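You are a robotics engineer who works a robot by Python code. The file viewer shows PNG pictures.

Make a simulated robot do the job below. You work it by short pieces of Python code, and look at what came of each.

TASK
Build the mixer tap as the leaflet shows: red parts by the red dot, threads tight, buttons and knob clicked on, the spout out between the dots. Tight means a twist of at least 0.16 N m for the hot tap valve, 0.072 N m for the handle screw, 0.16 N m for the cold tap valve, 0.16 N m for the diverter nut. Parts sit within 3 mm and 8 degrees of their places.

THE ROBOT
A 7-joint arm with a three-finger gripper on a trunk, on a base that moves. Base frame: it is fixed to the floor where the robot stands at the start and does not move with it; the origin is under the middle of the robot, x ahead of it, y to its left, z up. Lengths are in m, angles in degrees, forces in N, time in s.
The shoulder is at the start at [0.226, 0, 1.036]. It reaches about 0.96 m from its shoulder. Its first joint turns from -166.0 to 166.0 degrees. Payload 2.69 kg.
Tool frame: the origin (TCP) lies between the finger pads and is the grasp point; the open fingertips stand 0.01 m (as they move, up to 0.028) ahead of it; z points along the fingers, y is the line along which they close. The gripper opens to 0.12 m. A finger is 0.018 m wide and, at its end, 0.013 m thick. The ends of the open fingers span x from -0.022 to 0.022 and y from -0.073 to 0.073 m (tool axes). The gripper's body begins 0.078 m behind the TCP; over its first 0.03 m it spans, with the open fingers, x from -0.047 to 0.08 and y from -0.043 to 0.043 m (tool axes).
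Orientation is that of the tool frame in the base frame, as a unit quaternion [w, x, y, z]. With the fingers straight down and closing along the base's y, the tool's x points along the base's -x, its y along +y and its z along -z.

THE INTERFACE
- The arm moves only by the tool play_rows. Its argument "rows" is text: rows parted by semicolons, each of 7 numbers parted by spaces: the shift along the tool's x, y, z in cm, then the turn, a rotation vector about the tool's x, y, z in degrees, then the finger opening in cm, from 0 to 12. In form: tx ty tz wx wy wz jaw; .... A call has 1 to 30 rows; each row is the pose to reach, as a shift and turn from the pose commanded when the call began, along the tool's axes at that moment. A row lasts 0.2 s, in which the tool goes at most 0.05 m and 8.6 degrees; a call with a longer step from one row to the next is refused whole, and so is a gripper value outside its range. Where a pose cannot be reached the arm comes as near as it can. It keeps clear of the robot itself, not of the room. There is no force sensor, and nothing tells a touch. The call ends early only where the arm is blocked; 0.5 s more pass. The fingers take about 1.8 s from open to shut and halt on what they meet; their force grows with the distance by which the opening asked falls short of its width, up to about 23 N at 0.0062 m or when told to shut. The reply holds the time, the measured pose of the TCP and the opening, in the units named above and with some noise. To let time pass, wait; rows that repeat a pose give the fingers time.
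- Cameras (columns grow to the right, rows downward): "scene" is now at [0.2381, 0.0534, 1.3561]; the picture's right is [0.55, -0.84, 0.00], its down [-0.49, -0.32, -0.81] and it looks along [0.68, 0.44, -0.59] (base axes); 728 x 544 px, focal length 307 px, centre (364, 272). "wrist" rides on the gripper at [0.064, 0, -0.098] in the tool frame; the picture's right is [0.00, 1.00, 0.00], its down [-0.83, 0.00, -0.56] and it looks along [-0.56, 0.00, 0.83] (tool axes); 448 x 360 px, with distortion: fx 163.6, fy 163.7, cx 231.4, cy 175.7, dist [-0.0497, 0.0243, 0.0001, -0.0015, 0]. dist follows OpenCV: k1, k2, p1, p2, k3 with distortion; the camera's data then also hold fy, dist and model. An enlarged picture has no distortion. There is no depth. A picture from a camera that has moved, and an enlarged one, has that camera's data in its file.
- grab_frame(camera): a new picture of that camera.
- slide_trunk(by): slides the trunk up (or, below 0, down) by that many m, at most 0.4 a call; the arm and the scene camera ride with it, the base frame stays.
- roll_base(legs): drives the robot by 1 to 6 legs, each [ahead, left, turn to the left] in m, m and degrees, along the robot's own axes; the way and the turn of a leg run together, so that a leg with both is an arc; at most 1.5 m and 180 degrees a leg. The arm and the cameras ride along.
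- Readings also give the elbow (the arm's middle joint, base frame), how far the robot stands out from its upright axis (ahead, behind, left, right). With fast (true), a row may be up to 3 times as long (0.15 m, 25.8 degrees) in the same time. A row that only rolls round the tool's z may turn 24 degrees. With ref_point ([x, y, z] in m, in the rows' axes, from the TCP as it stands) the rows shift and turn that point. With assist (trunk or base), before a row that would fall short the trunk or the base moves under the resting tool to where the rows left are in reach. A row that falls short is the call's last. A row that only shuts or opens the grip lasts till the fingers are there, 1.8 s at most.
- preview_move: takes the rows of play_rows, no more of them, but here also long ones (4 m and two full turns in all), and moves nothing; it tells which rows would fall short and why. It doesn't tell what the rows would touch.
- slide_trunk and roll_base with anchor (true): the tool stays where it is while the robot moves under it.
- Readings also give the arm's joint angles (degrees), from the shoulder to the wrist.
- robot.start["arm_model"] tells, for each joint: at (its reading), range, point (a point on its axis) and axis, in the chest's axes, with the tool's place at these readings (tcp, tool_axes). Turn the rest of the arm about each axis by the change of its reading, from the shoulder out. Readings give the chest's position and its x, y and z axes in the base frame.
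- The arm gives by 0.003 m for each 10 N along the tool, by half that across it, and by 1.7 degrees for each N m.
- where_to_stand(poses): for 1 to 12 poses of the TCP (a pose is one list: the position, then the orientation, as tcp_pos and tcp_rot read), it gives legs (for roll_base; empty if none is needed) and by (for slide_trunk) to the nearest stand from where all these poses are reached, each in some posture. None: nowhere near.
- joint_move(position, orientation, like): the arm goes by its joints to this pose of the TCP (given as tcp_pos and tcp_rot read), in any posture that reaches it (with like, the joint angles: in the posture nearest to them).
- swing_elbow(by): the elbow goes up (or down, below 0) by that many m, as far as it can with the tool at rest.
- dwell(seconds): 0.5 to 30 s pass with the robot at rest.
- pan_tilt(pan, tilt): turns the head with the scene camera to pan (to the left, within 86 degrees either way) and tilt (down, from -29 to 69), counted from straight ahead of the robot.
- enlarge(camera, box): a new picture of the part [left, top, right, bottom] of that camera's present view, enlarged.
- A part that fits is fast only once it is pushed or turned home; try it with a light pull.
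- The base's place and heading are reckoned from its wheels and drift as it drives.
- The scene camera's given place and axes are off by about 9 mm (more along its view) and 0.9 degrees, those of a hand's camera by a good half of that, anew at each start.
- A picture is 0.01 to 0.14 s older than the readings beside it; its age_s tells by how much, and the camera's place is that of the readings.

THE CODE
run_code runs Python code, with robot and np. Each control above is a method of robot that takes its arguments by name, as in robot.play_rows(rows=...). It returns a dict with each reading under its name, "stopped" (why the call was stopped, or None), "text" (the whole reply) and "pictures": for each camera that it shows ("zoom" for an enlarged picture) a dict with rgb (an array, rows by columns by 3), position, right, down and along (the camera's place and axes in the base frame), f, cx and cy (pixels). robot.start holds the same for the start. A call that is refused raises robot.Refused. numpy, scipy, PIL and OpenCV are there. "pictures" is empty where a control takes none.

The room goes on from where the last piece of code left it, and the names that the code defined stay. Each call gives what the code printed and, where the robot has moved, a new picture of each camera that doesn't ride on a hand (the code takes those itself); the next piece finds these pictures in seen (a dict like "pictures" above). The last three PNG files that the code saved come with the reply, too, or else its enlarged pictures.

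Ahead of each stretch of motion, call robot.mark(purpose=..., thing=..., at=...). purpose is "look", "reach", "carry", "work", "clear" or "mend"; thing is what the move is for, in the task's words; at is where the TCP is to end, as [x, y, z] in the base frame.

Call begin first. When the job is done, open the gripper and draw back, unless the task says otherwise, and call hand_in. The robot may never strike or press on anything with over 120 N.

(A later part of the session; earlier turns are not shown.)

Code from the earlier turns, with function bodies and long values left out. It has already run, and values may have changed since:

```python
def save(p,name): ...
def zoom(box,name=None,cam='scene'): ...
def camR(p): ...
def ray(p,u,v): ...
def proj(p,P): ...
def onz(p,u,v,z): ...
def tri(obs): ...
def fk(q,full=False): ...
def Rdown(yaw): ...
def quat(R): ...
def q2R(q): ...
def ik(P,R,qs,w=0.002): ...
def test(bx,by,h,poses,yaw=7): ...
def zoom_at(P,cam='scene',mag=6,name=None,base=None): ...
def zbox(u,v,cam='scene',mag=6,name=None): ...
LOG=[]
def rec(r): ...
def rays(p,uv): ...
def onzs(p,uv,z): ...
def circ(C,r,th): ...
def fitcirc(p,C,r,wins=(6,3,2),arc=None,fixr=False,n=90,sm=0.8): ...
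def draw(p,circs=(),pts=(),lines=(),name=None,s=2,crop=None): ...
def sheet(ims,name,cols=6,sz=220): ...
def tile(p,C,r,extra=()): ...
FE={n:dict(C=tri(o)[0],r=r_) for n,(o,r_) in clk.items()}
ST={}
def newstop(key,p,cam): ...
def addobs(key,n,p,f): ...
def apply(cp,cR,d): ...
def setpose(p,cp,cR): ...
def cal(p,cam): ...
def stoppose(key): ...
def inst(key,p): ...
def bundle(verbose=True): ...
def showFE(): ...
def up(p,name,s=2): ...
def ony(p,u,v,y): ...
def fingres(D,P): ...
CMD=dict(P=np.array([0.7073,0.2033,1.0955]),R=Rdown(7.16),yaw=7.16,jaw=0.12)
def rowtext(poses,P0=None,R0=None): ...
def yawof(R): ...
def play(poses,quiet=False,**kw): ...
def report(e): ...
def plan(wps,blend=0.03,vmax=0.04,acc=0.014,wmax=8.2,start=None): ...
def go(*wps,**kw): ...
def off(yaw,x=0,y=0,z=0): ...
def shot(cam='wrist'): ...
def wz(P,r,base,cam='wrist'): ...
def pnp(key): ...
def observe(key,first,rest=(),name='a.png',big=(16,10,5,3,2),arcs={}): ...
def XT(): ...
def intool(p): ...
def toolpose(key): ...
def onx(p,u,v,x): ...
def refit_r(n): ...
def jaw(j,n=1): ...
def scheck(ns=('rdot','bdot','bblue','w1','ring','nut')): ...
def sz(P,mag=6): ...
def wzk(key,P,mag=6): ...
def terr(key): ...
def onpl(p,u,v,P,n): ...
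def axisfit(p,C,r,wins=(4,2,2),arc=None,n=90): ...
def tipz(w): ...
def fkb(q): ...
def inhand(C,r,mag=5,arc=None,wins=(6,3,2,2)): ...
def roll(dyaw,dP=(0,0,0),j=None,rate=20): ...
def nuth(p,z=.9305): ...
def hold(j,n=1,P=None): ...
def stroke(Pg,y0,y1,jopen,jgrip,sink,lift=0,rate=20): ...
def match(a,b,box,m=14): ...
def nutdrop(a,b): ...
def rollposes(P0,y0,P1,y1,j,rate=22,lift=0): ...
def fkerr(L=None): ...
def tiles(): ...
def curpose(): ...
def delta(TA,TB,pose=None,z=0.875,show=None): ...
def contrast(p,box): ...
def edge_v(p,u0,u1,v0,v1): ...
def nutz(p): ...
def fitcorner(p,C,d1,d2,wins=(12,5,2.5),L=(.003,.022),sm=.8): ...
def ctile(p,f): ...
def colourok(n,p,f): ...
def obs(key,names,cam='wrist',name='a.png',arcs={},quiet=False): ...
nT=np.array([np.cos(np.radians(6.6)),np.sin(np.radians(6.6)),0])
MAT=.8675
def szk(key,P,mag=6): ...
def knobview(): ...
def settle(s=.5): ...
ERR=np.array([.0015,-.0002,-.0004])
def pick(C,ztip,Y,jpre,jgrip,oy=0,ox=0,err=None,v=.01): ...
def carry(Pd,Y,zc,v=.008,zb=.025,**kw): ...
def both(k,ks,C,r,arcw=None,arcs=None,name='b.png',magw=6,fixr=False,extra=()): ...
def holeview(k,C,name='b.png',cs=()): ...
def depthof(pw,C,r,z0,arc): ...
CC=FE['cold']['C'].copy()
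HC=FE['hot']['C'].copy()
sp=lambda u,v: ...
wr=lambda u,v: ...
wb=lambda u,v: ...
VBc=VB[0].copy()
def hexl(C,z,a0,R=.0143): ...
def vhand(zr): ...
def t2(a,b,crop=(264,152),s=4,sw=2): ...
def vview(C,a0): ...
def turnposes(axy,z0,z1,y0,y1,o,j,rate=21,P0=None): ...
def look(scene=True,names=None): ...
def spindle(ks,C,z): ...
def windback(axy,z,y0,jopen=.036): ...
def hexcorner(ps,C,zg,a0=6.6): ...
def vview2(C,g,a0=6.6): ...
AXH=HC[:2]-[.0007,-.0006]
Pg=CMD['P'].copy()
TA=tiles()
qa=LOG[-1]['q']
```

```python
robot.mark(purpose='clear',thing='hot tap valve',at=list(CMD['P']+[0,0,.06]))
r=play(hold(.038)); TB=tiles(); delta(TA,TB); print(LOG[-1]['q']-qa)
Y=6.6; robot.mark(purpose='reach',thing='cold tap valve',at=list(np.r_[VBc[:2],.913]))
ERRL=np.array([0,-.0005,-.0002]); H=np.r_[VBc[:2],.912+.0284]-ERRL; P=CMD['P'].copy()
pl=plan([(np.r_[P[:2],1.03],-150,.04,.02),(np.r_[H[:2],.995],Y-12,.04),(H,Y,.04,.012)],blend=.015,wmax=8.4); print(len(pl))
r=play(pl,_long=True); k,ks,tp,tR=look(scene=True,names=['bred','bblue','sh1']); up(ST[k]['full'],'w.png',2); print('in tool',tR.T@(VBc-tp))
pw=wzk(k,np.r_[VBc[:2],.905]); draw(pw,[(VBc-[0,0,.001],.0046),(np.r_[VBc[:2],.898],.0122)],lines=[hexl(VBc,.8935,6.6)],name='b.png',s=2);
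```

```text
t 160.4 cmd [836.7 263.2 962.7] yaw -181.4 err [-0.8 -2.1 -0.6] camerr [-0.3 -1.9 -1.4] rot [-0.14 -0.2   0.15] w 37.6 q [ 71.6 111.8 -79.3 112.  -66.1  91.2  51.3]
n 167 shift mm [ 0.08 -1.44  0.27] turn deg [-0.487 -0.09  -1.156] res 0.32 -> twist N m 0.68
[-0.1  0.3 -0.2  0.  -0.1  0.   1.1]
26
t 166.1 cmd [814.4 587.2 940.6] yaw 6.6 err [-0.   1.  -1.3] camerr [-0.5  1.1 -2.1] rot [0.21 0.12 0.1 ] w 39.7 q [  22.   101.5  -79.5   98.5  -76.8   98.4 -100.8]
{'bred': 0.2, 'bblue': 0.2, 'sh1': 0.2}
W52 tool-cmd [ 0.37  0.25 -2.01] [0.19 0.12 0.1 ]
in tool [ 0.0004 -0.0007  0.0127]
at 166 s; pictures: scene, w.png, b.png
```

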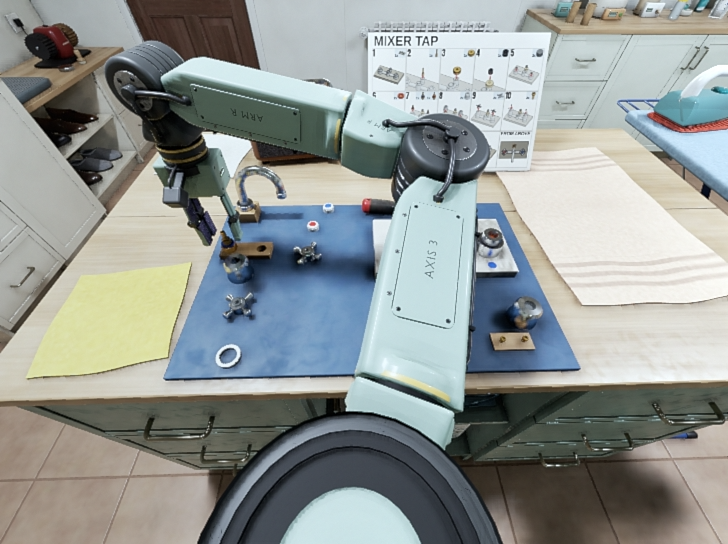

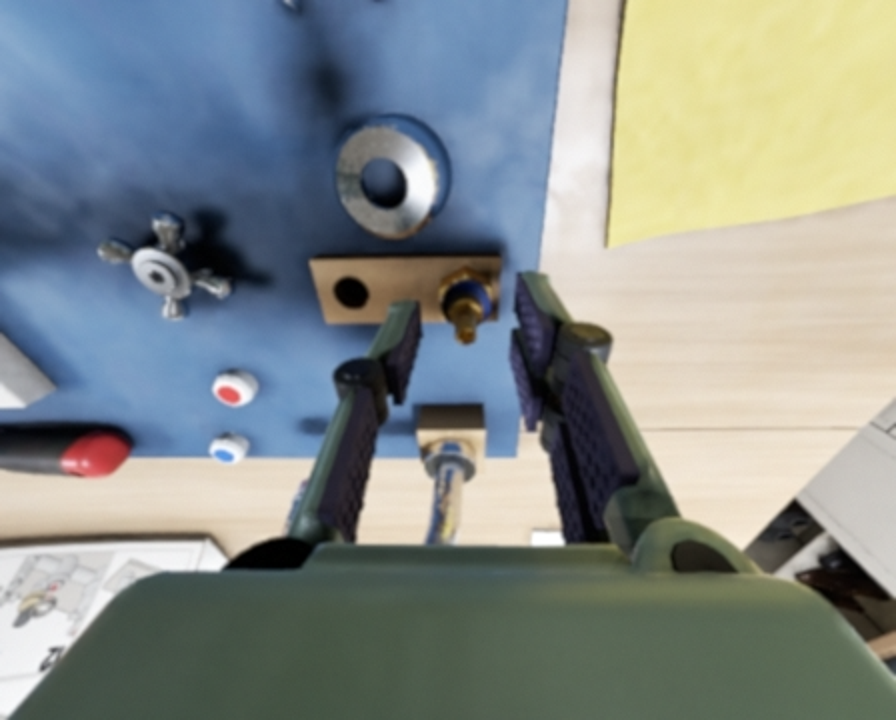

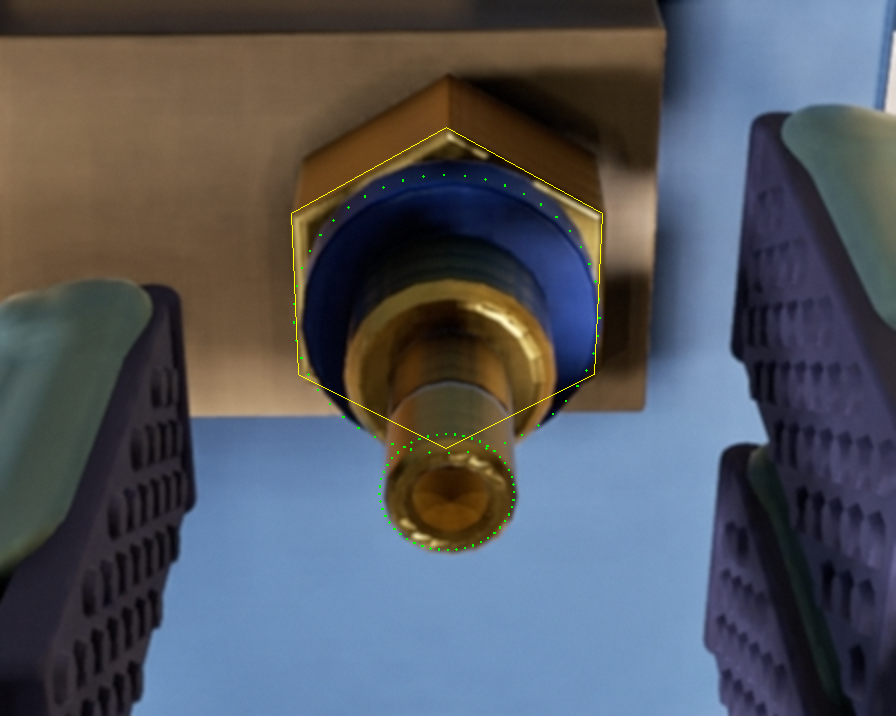

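```python
K52=wzk(k,[.927,.592,.905],5); K52k=(k,ks)
r=pick(VBc+[.0001,.0002,0],.8846,Y,.034,.016,err=np.array([.0006,0,-.0012]),v=.01)
Pd=CC+[0,0,.005+.0325+.0105]-np.array([.0011,.0003,-.0002])
robot.mark(purpose='carry',thing='cold tap valve',at=list(Pd-[0,0,.01]))
P=CMD['P'].copy()
r=go((P+[0,0,.02],Y,.016,.008),(np.r_[P[:2],1.0],Y,.016,.03),(np.r_[.825,.33,1.04],Y,.016),(np.r_[Pd[:2],1.03],Y,.016),(Pd,Y,.016,.01),blend=.025)
k,ks,tp,tR=look(); pw=wzk(k,tp+tR@[0,0,.018],5); ps=szk(ks,CC+[0,0,.025]); up(pw,'b.png'); draw(ps,crop=[264,152,464,392],s=4,name='c.png');
```

```text
t 168.4 cmd [813.9 586.9 914.2] yaw 6.6 err [-0.7 -1.5 -0.1] camerr [ 1.1 -0.9 -1.4] rot [0.34 0.13 0.13] w 25.1 q [  22.7   99.6  -81.4  100.2  -78.8   96.3 -100.4]
t 173.3 cmd [855.9  93.4 976. ] yaw 6.6 err [-0.9 -1.3  0.1] camerr [ 0.8 -1.3 -2. ] rot [-0.13  0.09  0.15] w 25.1 q [  81.7  101.7  -74.1   98.5  -75.7  103.7 -159.3]
{'rdot': 0.1, 'bdot': 0.2, 'bblue': 0.0, 'cFR': 0.8, 'cBL': 0.4}
W53 tool-cmd [ 0.38 -1.29 -1.23] [-0.08  0.06  0.17]
at 173 s; pictures: scene, b.png, c.png
```

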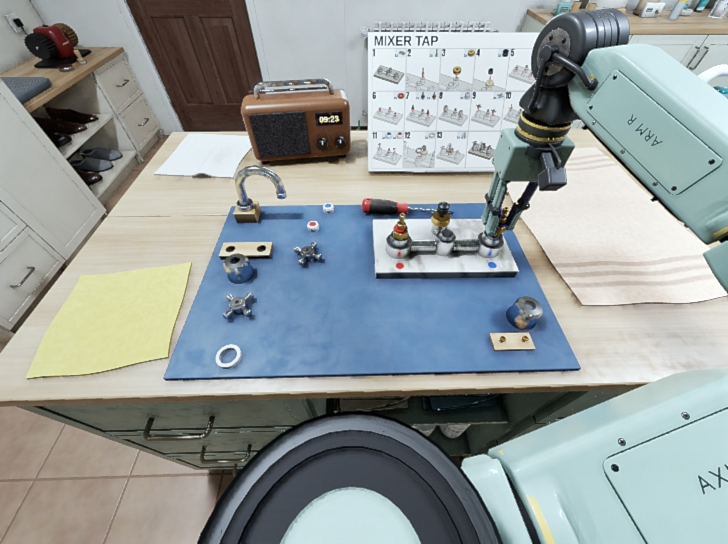

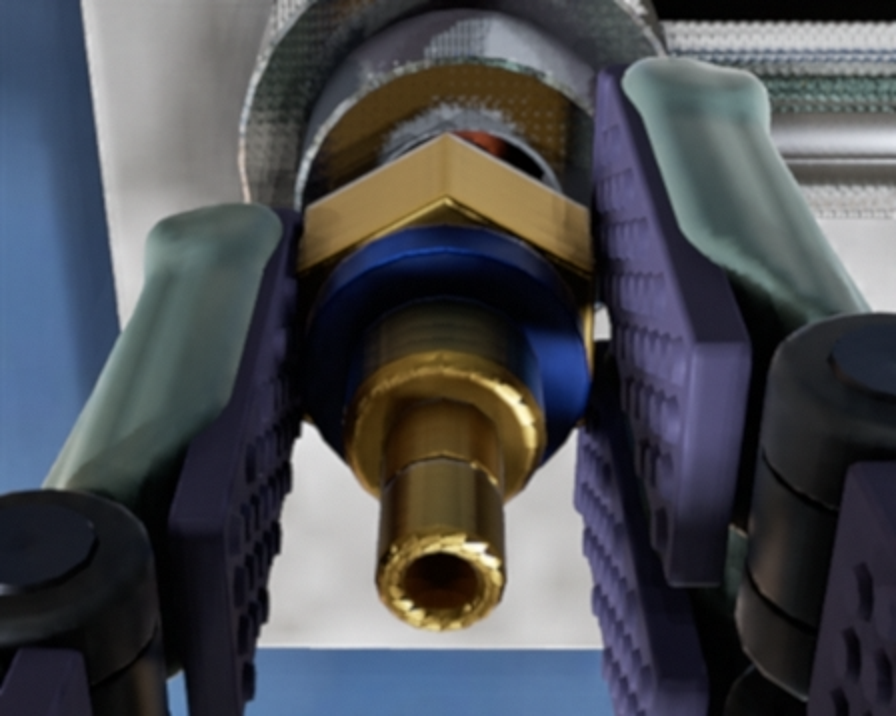

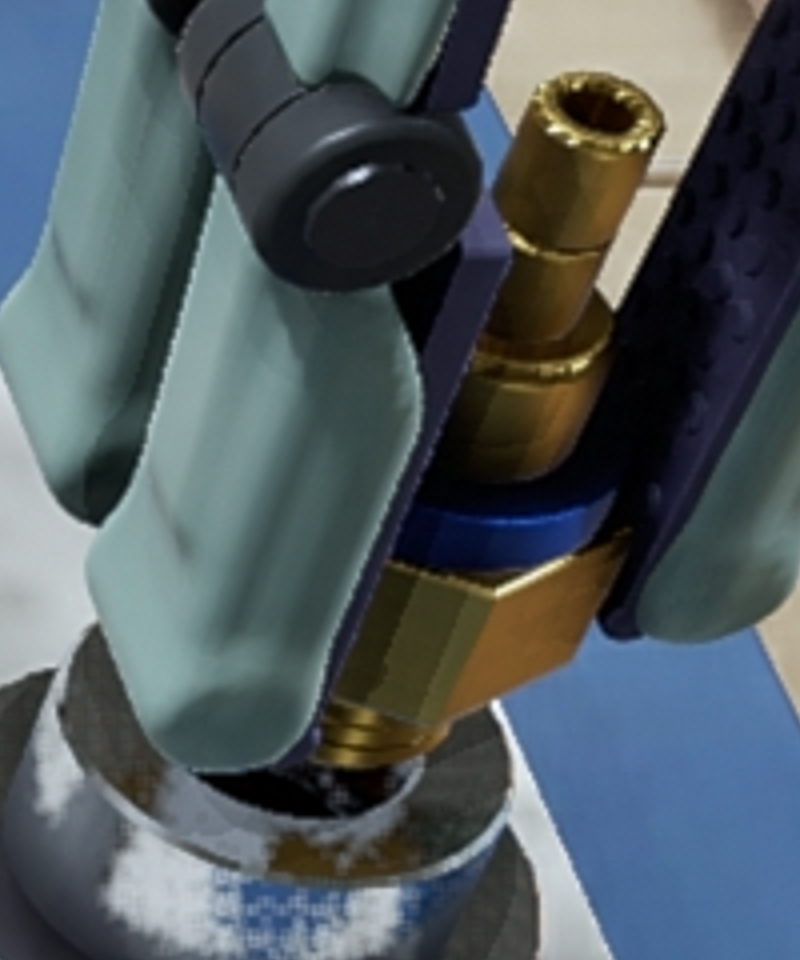

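```python
A=t2((441,582),(598,108)); B=t2((447,197),(495,593)); Cc=t2((447,131),(432,727))
ax=(B+Cc)/2+nT*.0143; print('axis at hex',(ax-CC)*1e3,'top',(A-CC)*1e3)
```

```text
[856.4  91.7 987.4] [0.2, 0.2] tool [ -0.1  -0.4 -12.6]
[842.2  90.4 955.3] [0.1, 0.1] tool [14.1 -0.  19.5]
[841.9  90.5 942.4] [0.2, 0.2] tool [14.4  0.1 32.4]
axis at hex [-0.6988 -1.6333 21.072 ] top [-0.5796 -1.9937 59.5489]
at 173 s; pictures: none, as the robot has not moved
```

```python
VT=np.array([0,0,.0324]); P=CMD['P']+[.0002,.0006,0]
r=go((P-[0,0,.002],Y,.016,.003),(P-[0,0,.011],Y,.016,.003))
k,ks,tp,tR=look(); print('hex bottom',(tp+tR@VT-CC)*1e3); pw,ps=vview(CC,6.6); print(hexcorner(ps,CC,.0065))
```

```text
t 174.3 cmd [856.1  94.  965. ] yaw 6.6 err [-0.2 -0.   2.3] camerr [ 0.5 -0.3  1. ] rot [0.   0.12 0.16] w 25.1 q [  81.7  101.   -74.8   99.1  -76.3  103.1 -159. ]
{'rdot': 0.1, 'bdot': 0.3, 'bblue': 0.2, 'cFR': 0.8, 'cBL': 1.0}
W54 tool-cmd [ 0.81 -0.05  1.21] [-0.03  0.13  0.2 ]
hex bottom [-0.1628  0.2363  6.0127]
6.35
at 174 s; pictures: scene, b.png
```

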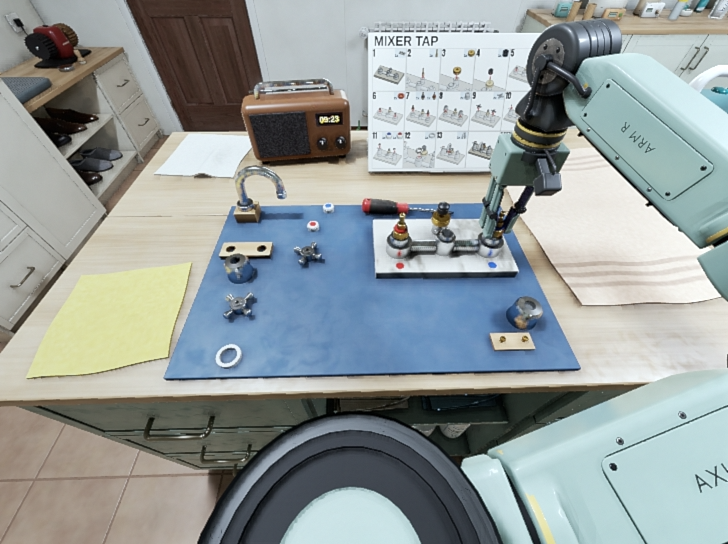

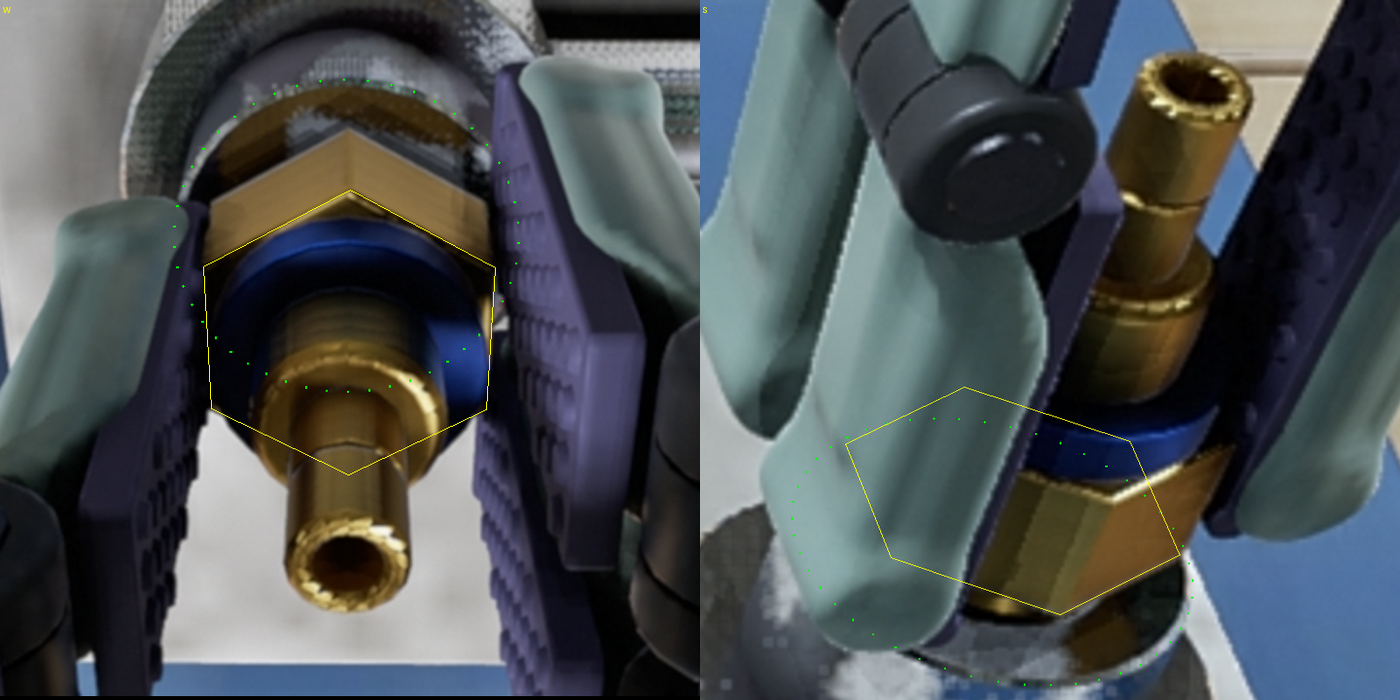

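```python
robot.mark(purpose='work',thing='cold tap valve',at=list(np.r_[CC[:2],.961]))
AXC=CC[:2]-[.0008,-.0002]
r=play(turnposes(AXC,.9642,.9627,6.6,-293.4,(0,0),.016,P0=CMD['P']),_long=True); print(fkerr())
r=windback(AXC,.9658,6.6)
k,ks,tp,tR=look(); ps=szk(ks,CC+[0,0,.025]); g=hexcorner(ps,CC,.005); print('gap',g,'axis in tool',(tR.T@(np.r_[CC[:2],.94]-tp)*1e3).round(2)); vview2(CC,g/1e3)
```

```text
t 177.9 cmd [856.2  93.9 962.7] yaw -293.4 err [-1.4 -0.8  1.6] camerr [-0.5  0.6  2.4] rot [-0.04  0.02  0.52] w 25.1 q [ 83.6 110.  -82.3  99.3 -69.   94.  138.1]
(array([-0.1,  0.7,  2.4]), array([-0.04,  0.03,  0.25]))
t 181.8 cmd [856.2  93.9 965.8] yaw 6.6 err [-1.  -1.1 -1.1] camerr [ 0.4 -0.6 -0.4] rot [0.14 0.03 0.42] w 35.8 q [  82.2  102.2  -76.3   99.3  -75.3  101.2 -159.5]
{'rdot': 0.0, 'bdot': 0.2, 'bblue': 0.0, 'cFR': 0.9, 'cBL': 0.3}
W55 tool-cmd [ 0.91 -0.09 -0.36] [0.12 0.04 0.34]
gap 4.6 axis in tool [ 0.11 -0.15 25.44]
at 182 s; pictures: scene, b.png
```

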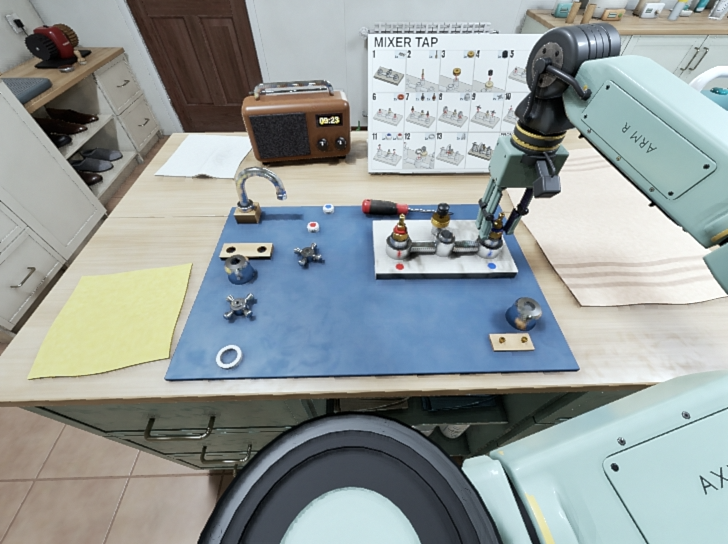

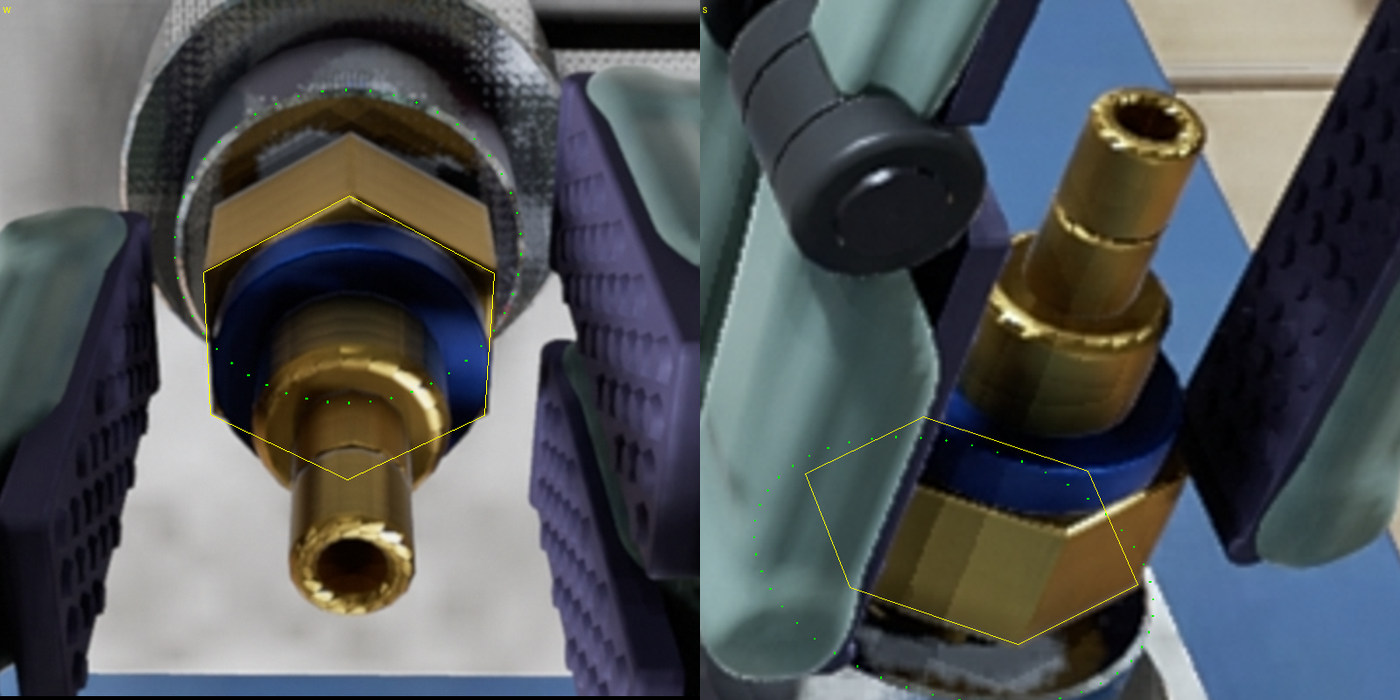

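```python
for z0,zb in ((.9658,.9646),(.9646,.9632)):
    Pg=np.r_[AXC,z0]
    r=play([(Pg,Rdown(6.6),.016)]+turnposes(AXC,z0,z0-.0015,6.6,-293.4,(0,0),.016),_long=True); print(fkerr())
    if r['stopped'] or r['width']>.0262: break
    r=windback(AXC,zb,6.6)
    k,ks,tp,tR=look(); ps=szk(ks,CC+[0,0,.025]); g=hexcorner(ps,CC,zb-.9613); print('gap',g,'axis in tool',(tR.T@(np.r_[CC[:2],.94]-tp)*1e3).round(2)); vview2(CC,g/1e3)
```

```text
t 186.0 cmd [856.2  93.9 964.3] yaw -293.4 err [-1.   1.7 -0.3] camerr [1.  0.5 0.1] rot [0.23 0.07 0.14] w 25.3 q [ 84.  111.9 -84.   99.2 -67.2  92.  137.5]
(array([-0.2, -0.3, -0. ]), array([ 0.23,  0.03, -0.16]))
t 189.8 cmd [856.2  93.9 964.6] yaw 6.6 err [ 1.   0.9 -1.6] camerr [ 1.9  0.5 -2.2] rot [0.07 0.03 0.33] w 35.5 q [  81.9  100.9  -75.5   99.4  -76.4  102.2 -159.2]
{'rdot': 0.1, 'bdot': 0.1, 'bblue': 0.2, 'cFR': 1.0, 'cBL': 0.2}
W56 tool-cmd [ 1.41 -0.25 -2.42] [0.1  0.   0.32]
gap 2.95 axis in tool [ 0.6   0.09 22.18]
t 194.1 cmd [856.2  93.9 963.1] yaw -293.4 err [ 0.5  1.2 -2. ] camerr [ 1.  -0.8 -2.7] rot [-0.04  0.13 -0.09] w 25.1 q [ 83.7 109.9 -82.8  99.6 -69.   93.4 138.7]
(array([-0.3,  1.1, -2.4]), array([ 0.14,  0.06, -0.34]))
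t 198.2 cmd [856.2  93.9 963.2] yaw 6.6 err [-1.2 -1.   0.7] camerr [ 1.3 -2.  -0.2] rot [0.21 0.01 0.31] w 35.5 q [  82.4  102.1  -76.5   99.3  -75.4  101.  -159.7]
{'rdot': 0.0, 'bdot': 0.2, 'bblue': 0.1, 'cFR': 0.7, 'cBL': 0.2}
W57 tool-cmd [ 1.03 -1.53 -0.63] [0.22 0.01 0.32]
gap 1.65 axis in tool [ 0.07  1.26 22.57]
at 198 s; pictures: scene, b.png
```

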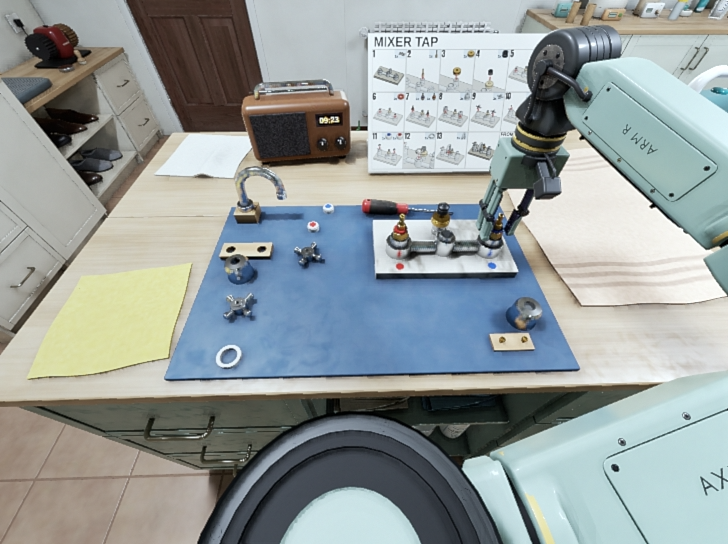

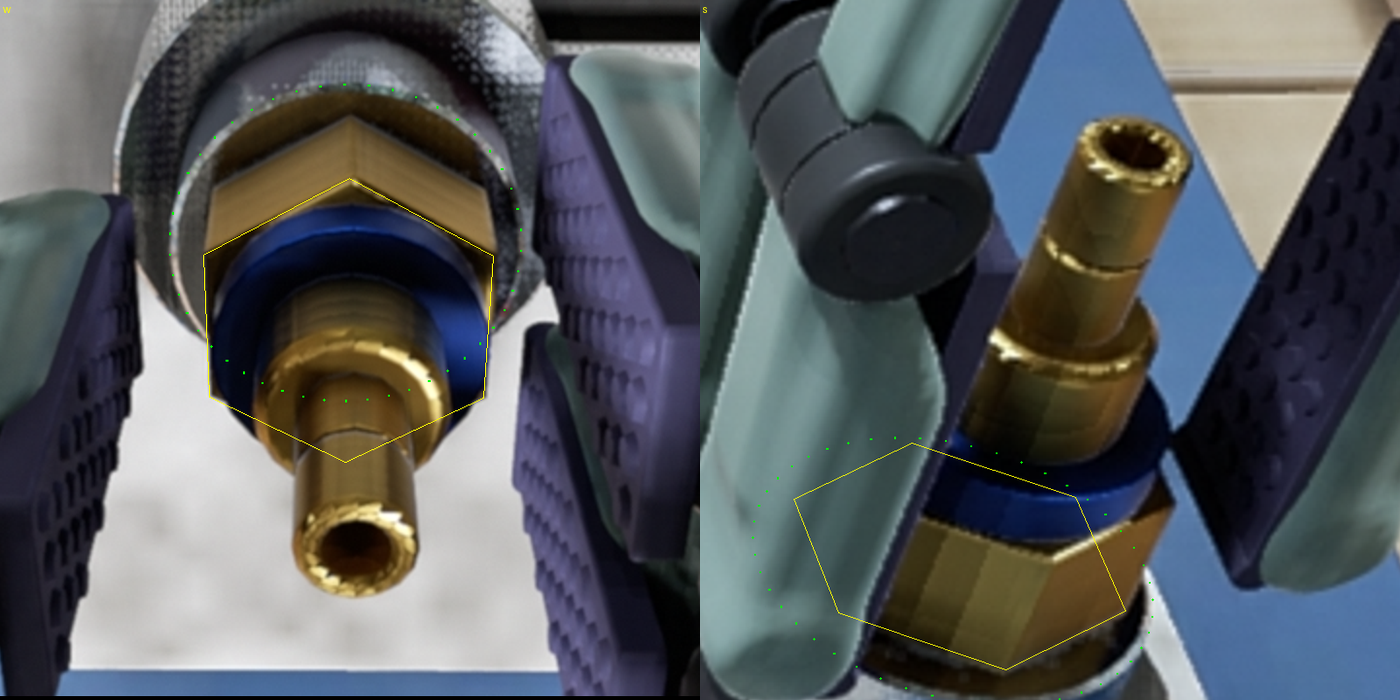

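```python
Pg=np.r_[AXC,.9632]; Pe=Pg-[0,0,.0008]
r=play([(Pg,Rdown(6.6),.016)]+turnposes(AXC,.9632,.9624,6.6,-163.4,(0,0),.016,rate=19)+[(Pe,Rdown(y),.016) for y in (-168.4,-171.4)],_long=True); print(fkerr())
up(intool(zbox(232,170,'wrist',5)),'a.png')
```

```text
t 201.6 cmd [856.2  93.9 962.4] yaw -171.4 err [ 0.4  0.8 -0.2] camerr [ 0.8  0.  -1.7] rot [-0.04 -0.03  0.54] w 25.1 q [ 83.9 111.8 -84.3  99.5 -67.6  91.8  15.4]
(array([-0.2, -0.2, -1.3]), array([-0.08,  0.08,  0.19]))
at 202 s; pictures: scene, a.png
```

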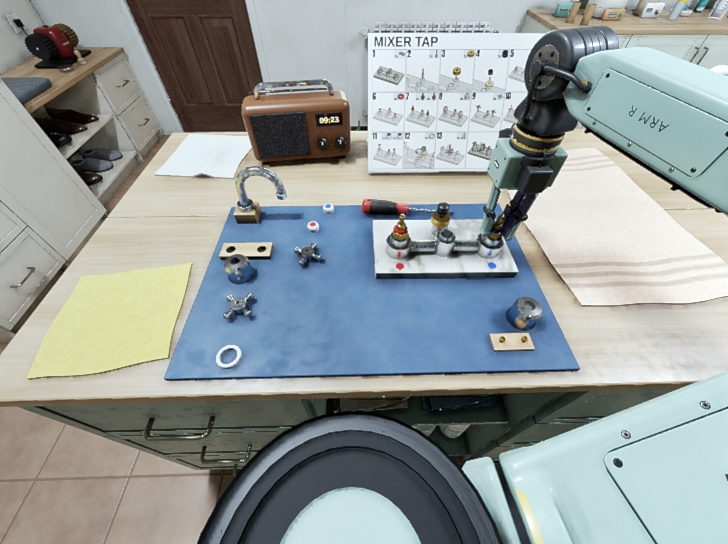

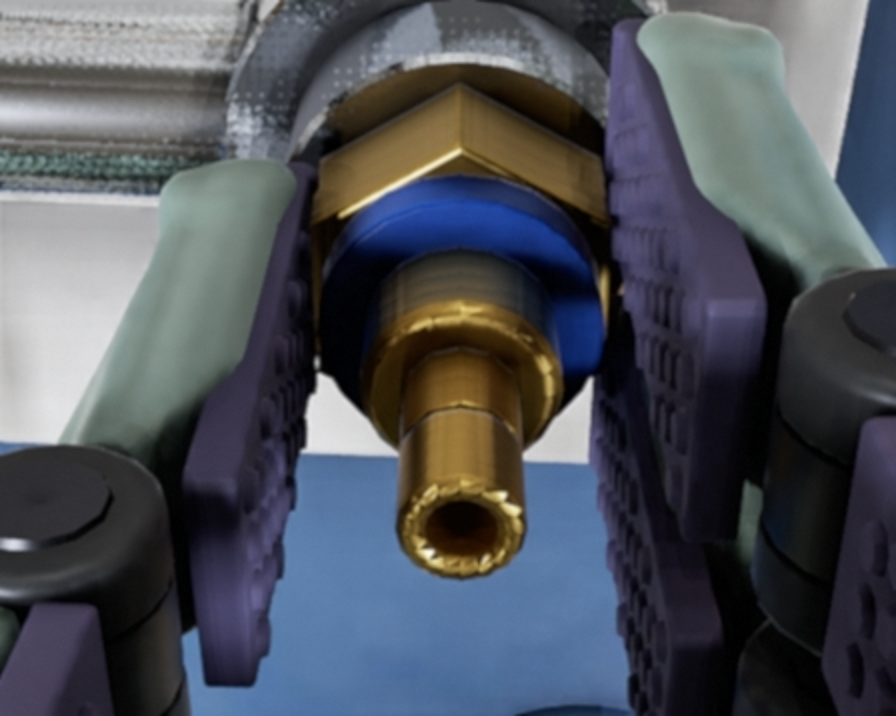

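```python
Pg=CMD['P'].copy(); r=play(rollposes(Pg,-171.4,Pg,-179.4,.016,rate=3)); print(fkerr()); TA=tiles(); qa=LOG[-1]['q']
up(intool(zbox(232,170,'wrist',5)),'a.png')
```

```text
t 202.7 cmd [856.2  93.9 962.4] yaw -179.4 err [ 0.3  0.9 -0.2] camerr [ 1.7 -1.  -1. ] rot [0.04 0.06 1.  ] w 26.3 q [ 83.6 109.3 -82.1  99.4 -69.6  94.3  23.7]
(array([-0.2, -0.2,  0.1]), array([-0.  ,  0.06,  0.77]))
at 203 s; pictures: scene, a.png
```

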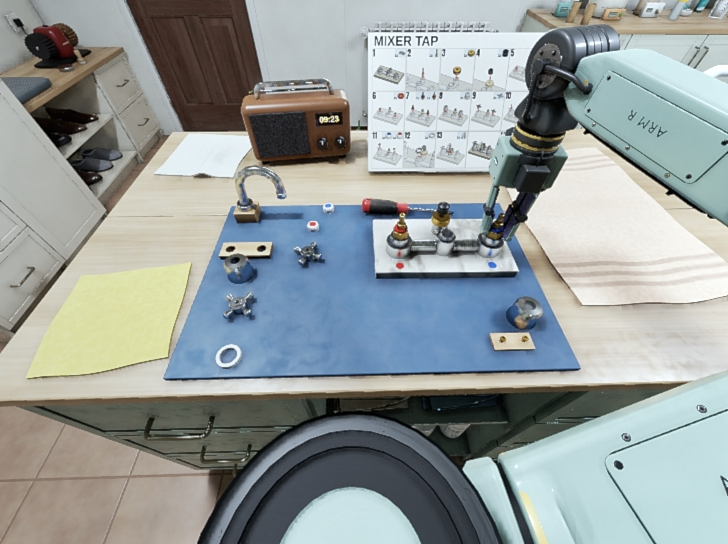

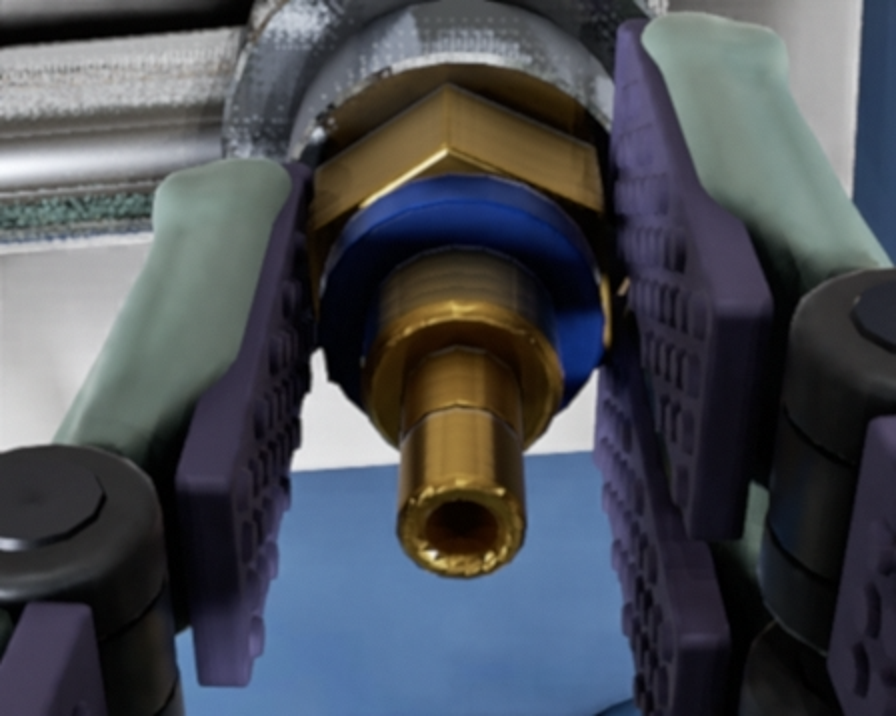

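```python
robot.mark(purpose='clear',thing='cold tap valve',at=list(CMD['P']+[0,0,.06]))
r=play(hold(.038)); TB=tiles(); delta(TA,TB); print(LOG[-1]['q']-qa)
k,ks,tp,tR=look(); bundle(False); CC=FE['cold']['C'].copy(); HC=FE['hot']['C'].copy(); print(CC,HC,FE['sh1']['C'],FE['sh2']['C'])
ims=[]
for n in ('sh1','sh2'):
    C=FE[n]['C']; p=szk(ks,C-[0,0,.018]); u,v=proj(p,C-[0,0,.018]); ims.append((n,draw(p,[(C,.018),(C,.0088),(C-[0,0,.004],.020),(C-[0,0,.022],.021),(np.r_[C[:2],MAT],.0235)],crop=[u-130,v-130,u+130,v+130],s=3)))
sheet(ims,'a.png',cols=2,sz=700)
```

```text
t 203.3 cmd [856.2  93.9 962.4] yaw -179.4 err [ 0.1  0.8 -0.6] camerr [-0.6 -0.5 -1.1] rot [-0.08  0.14  0.45] w 38.3 q [ 83.7 109.4 -82.2  99.5 -69.5  94.2  24.2]
n 77 shift mm [-0.47 -0.02 -0.74] turn deg [-0.088 -0.059 -0.52 ] res 0.34 -> twist N m 0.31
[ 0.1  0.1 -0.1  0.1  0.1 -0.1  0.5]
{'rdot': 0.0, 'cBR': 0.1}
W58 tool-cmd [ 0.49 -0.12 -1.04] [-0.06  0.09  0.48]
[0.8569 0.0937 0.9277] [0.8373 0.2626 0.9277] [0.7647 0.5509 0.9053] [0.7202 0.0522 0.9053]
at 203 s; pictures: scene, a.png
```

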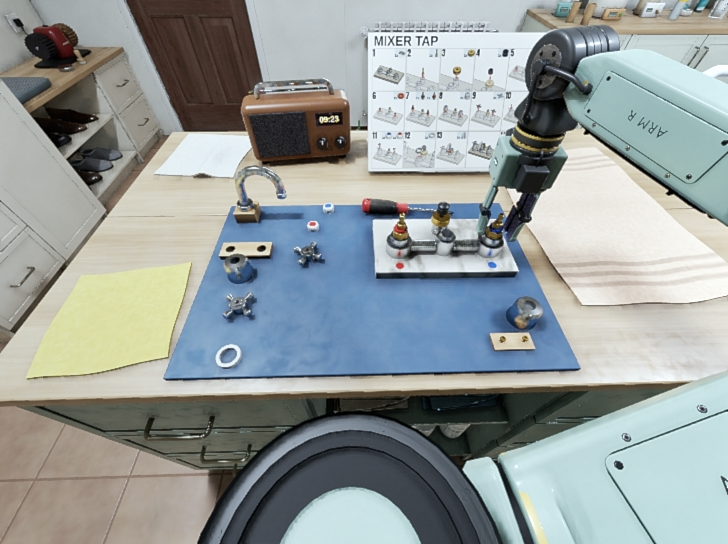

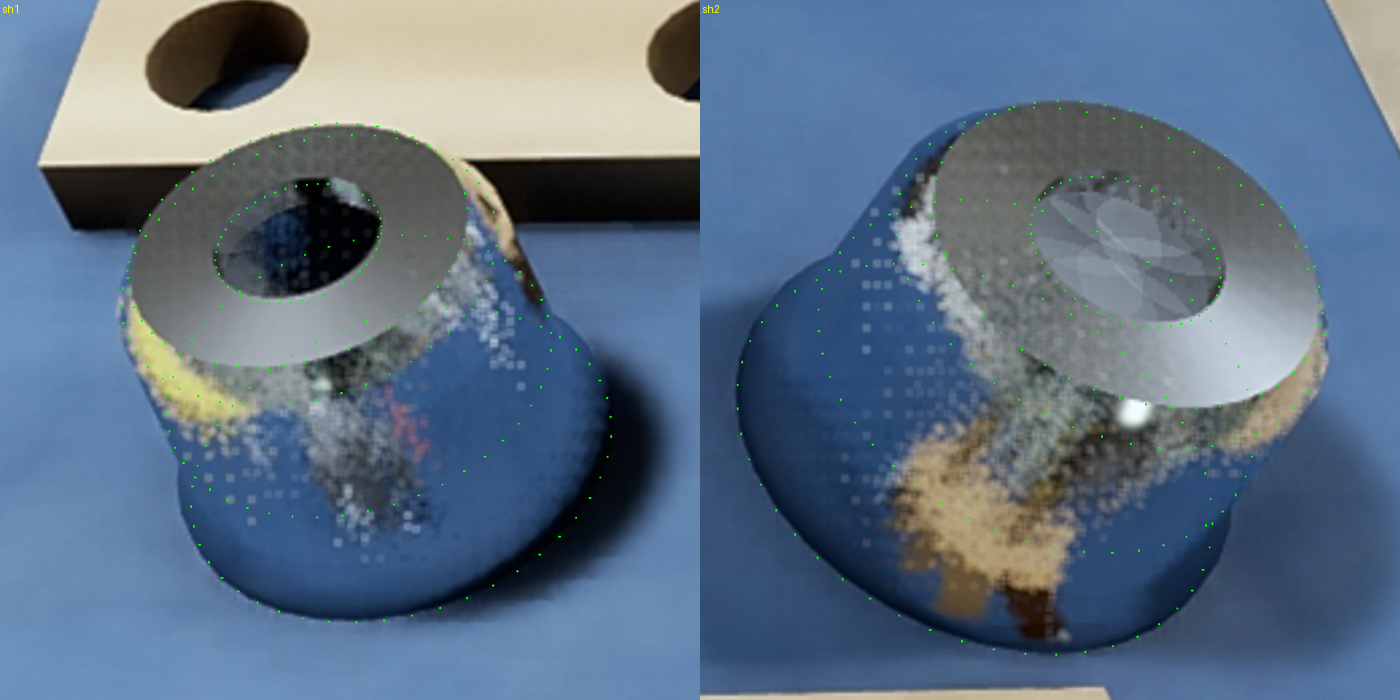

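```python
Y=-175; Sc=FE['sh2']['C'].copy()
robot.mark(purpose='reach',thing='shroud for the cold side',at=list(np.r_[Sc[:2],.914]))
H=np.r_[Sc[:2],.912+.028]-ERR; P=CMD['P'].copy()
r=go((np.r_[P[:2],1.028],-178,.042,.025),(np.r_[H[:2],.99],Y,.058),(H,Y,.058,.014),blend=.018)
k,ks,tp,tR=look(scene=True,names=['sh2','bdot','cFR','rdot']); up(ST[k]['full'],'w.png',2); print(tR.T@(Sc-tp)); pw=wzk(k,Sc,3.5); draw(pw,[(Sc,.018),(np.r_[Sc[:2],MAT],.0235)],name='b.png')
K59=(k,ks)
```

```text
t 205.7 cmd [718.7  52.4 940.4] yaw -175.0 err [-1.   0.  -0.3] camerr [-0.2 -0.3 -1.1] rot [-0.03  0.06  0.25] w 57.2 q [107.7 104.7 -75.6 120.4 -70.   94.6  17.5]
{'cFR': 0.0}
W59 tool-cmd [-0.07 -0.05 -1.14] [-0.02  0.05  0.25]
[0.0016 0.0003 0.0339]
at 206 s; pictures: scene, w.png, b.png
```

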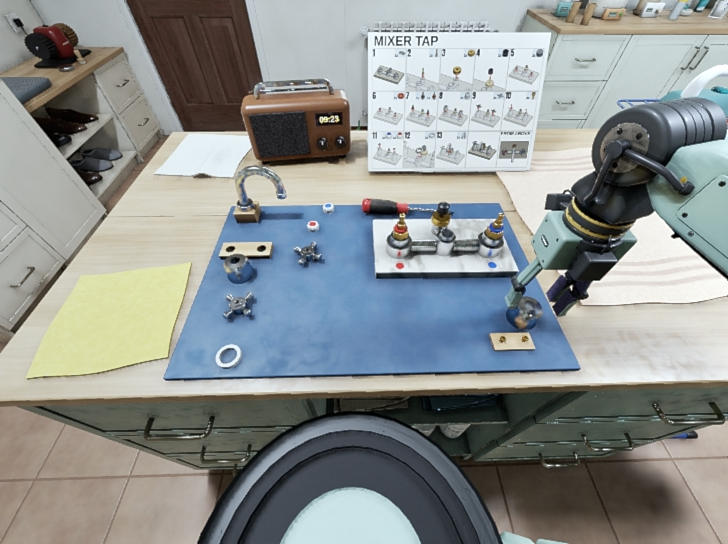

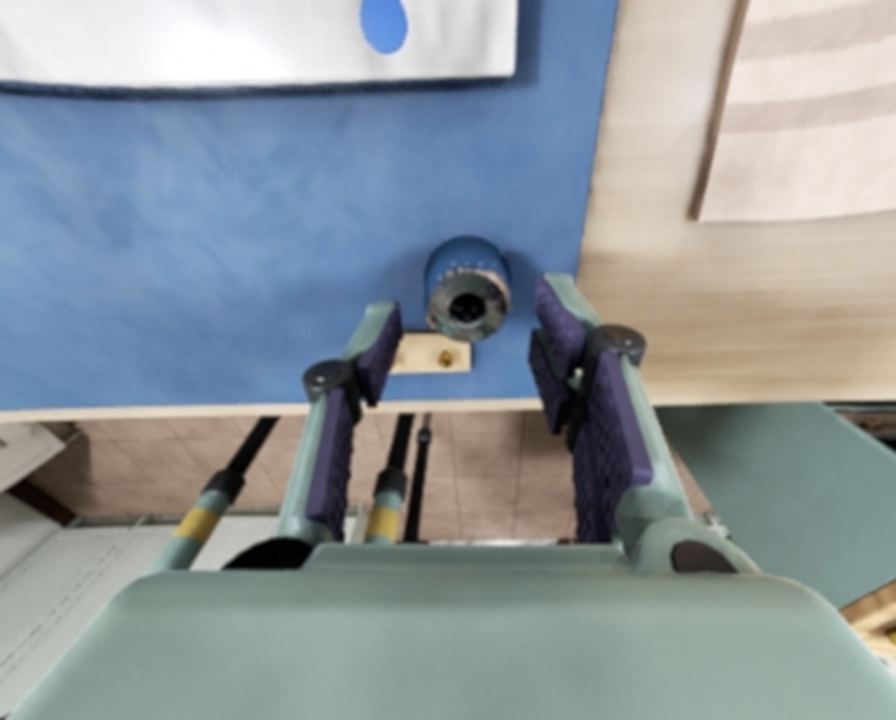

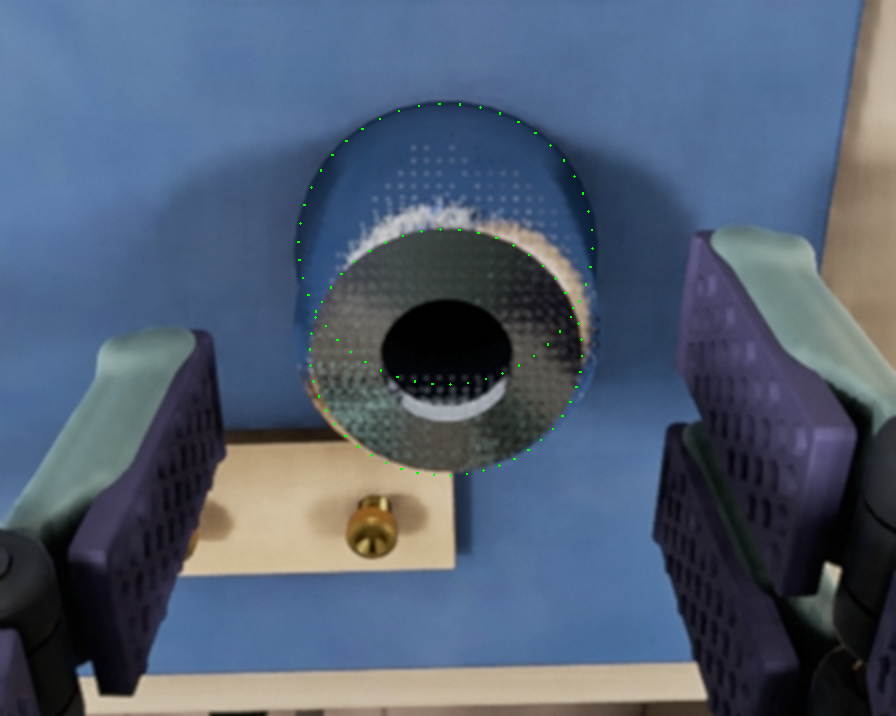

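```python
K59s=wzk(k,[.672,.061,.882])
r=pick(Sc,.8855,Y,.052,.031,oy=.0002,err=np.array([.0005,0,-.0005]),v=.012)
SB=.9139-MAT; Pd=np.r_[CC[:2],.9742+.006+SB]-off(Y,0,.0002)-np.array([.0011,.0003,-.0003])
robot.mark(purpose='carry',thing='shroud for the cold side',at=list(np.r_[CC[:2],.913+SB]))
P=CMD['P'].copy()
r=go((np.r_[P[:2],1.02],Y,.031,.03),(Pd+[0,0,.018],Y,.031,.03),(Pd,Y,.031,.008),blend=.03)
k,ks,tp,tR=look(); C=both(k,ks,tp+tR@[0,.0002,.9139-.9053],.018,magw=4,extra=[(np.r_[CC[:2],.9735],.0046),(tp+tR@[0,.0002,SB],.0235)]); print((C-CC)*1e3)
```

```text
t 207.6 cmd [719.6  52.4 914.4] yaw -175.0 err [-0.4 -2.7 -1.9] camerr [ 0.5 -1.9 -1.5] rot [-0.06 -0.08  0.27] w 42.2 q [107.7 102.9 -78.7 121.7 -73.1  92.5  17.8]
t 210.3 cmd [ 855.8   93.6 1026.9] yaw -175.0 err [ 2.3 -1.8 -1.8] camerr [ 3.5 -1.6 -1.6] rot [-0.05 -0.17  0.23] w 42.2 q [ 82.3 112.1 -76.4  93.7 -66.6 101.1  18.6]
{'rdot': 0.1, 'ring': 0.1, 'cBR': 0.2, 'cBL': 0.3}
W60 tool-cmd [ 2.22 -1.36 -0.38] [ 0.   -0.12  0.21]
centre [ 858.8    92.34 1018.77] [0.0, 0.0] r 17.9 17.81 inl 0.97 0.9 in tool [ 0.8  -0.01  7.74]
[ 1.9173 -1.3777 91.0485]
at 210 s; pictures: scene, b.png
```

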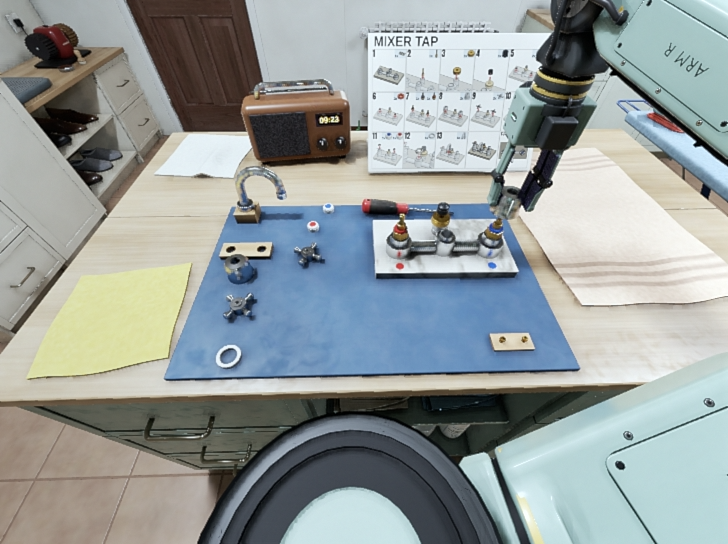

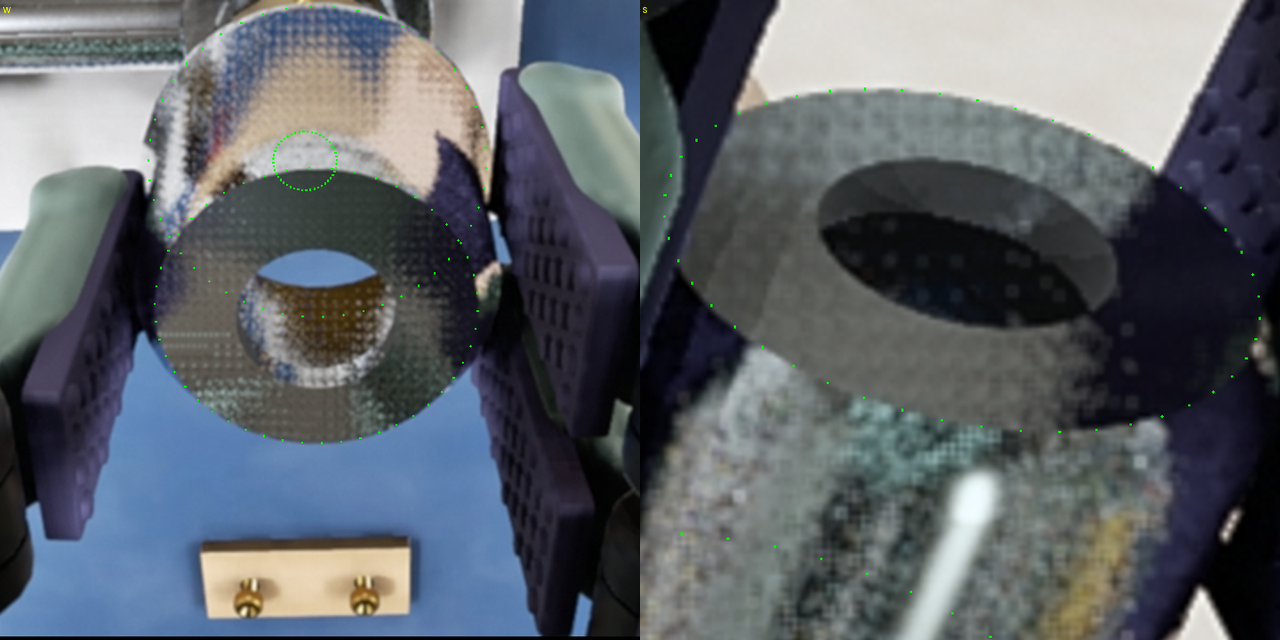

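```python
SC=np.array([.0008,0,.0077]); P=CMD['P']+[-.001,.0002,0]
r=go((P-[0,0,.01],Y,.031,.012),(P-[0,0,.049],Y,.031,.01))
k,ks,tp,tR=look(); C=both(k,ks,tp+tR@SC,.018,magw=4,extra=[(np.r_[CC[:2],.9735],.0046),(tp+tR@(SC+[0,0,.0377]),.0235)]); print((C-CC)*1e3)
```

```text
t 211.8 cmd [854.8  93.8 977.9] yaw -175.0 err [-0.9 -0.3  0.4] camerr [ 0.9 -1.  -0.8] rot [-0.07 -0.08  0.23] w 42.2 q [ 83.6 108.7 -79.7  98.6 -69.9  96.9  20.2]
{'rdot': 0.0, 'ring': 0.0, 'cBR': 0.0}
W61 tool-cmd [ 1.   -1.37 -0.67] [-0.07 -0.07  0.22]
centre [856.55  92.56 969.4 ] [0.1, 0.1] r 17.91 17.85 inl 0.93 0.82 in tool [ 0.78 -0.05  7.83]
[-0.3374 -1.1627 41.6803]
at 212 s; pictures: scene, b.png
```

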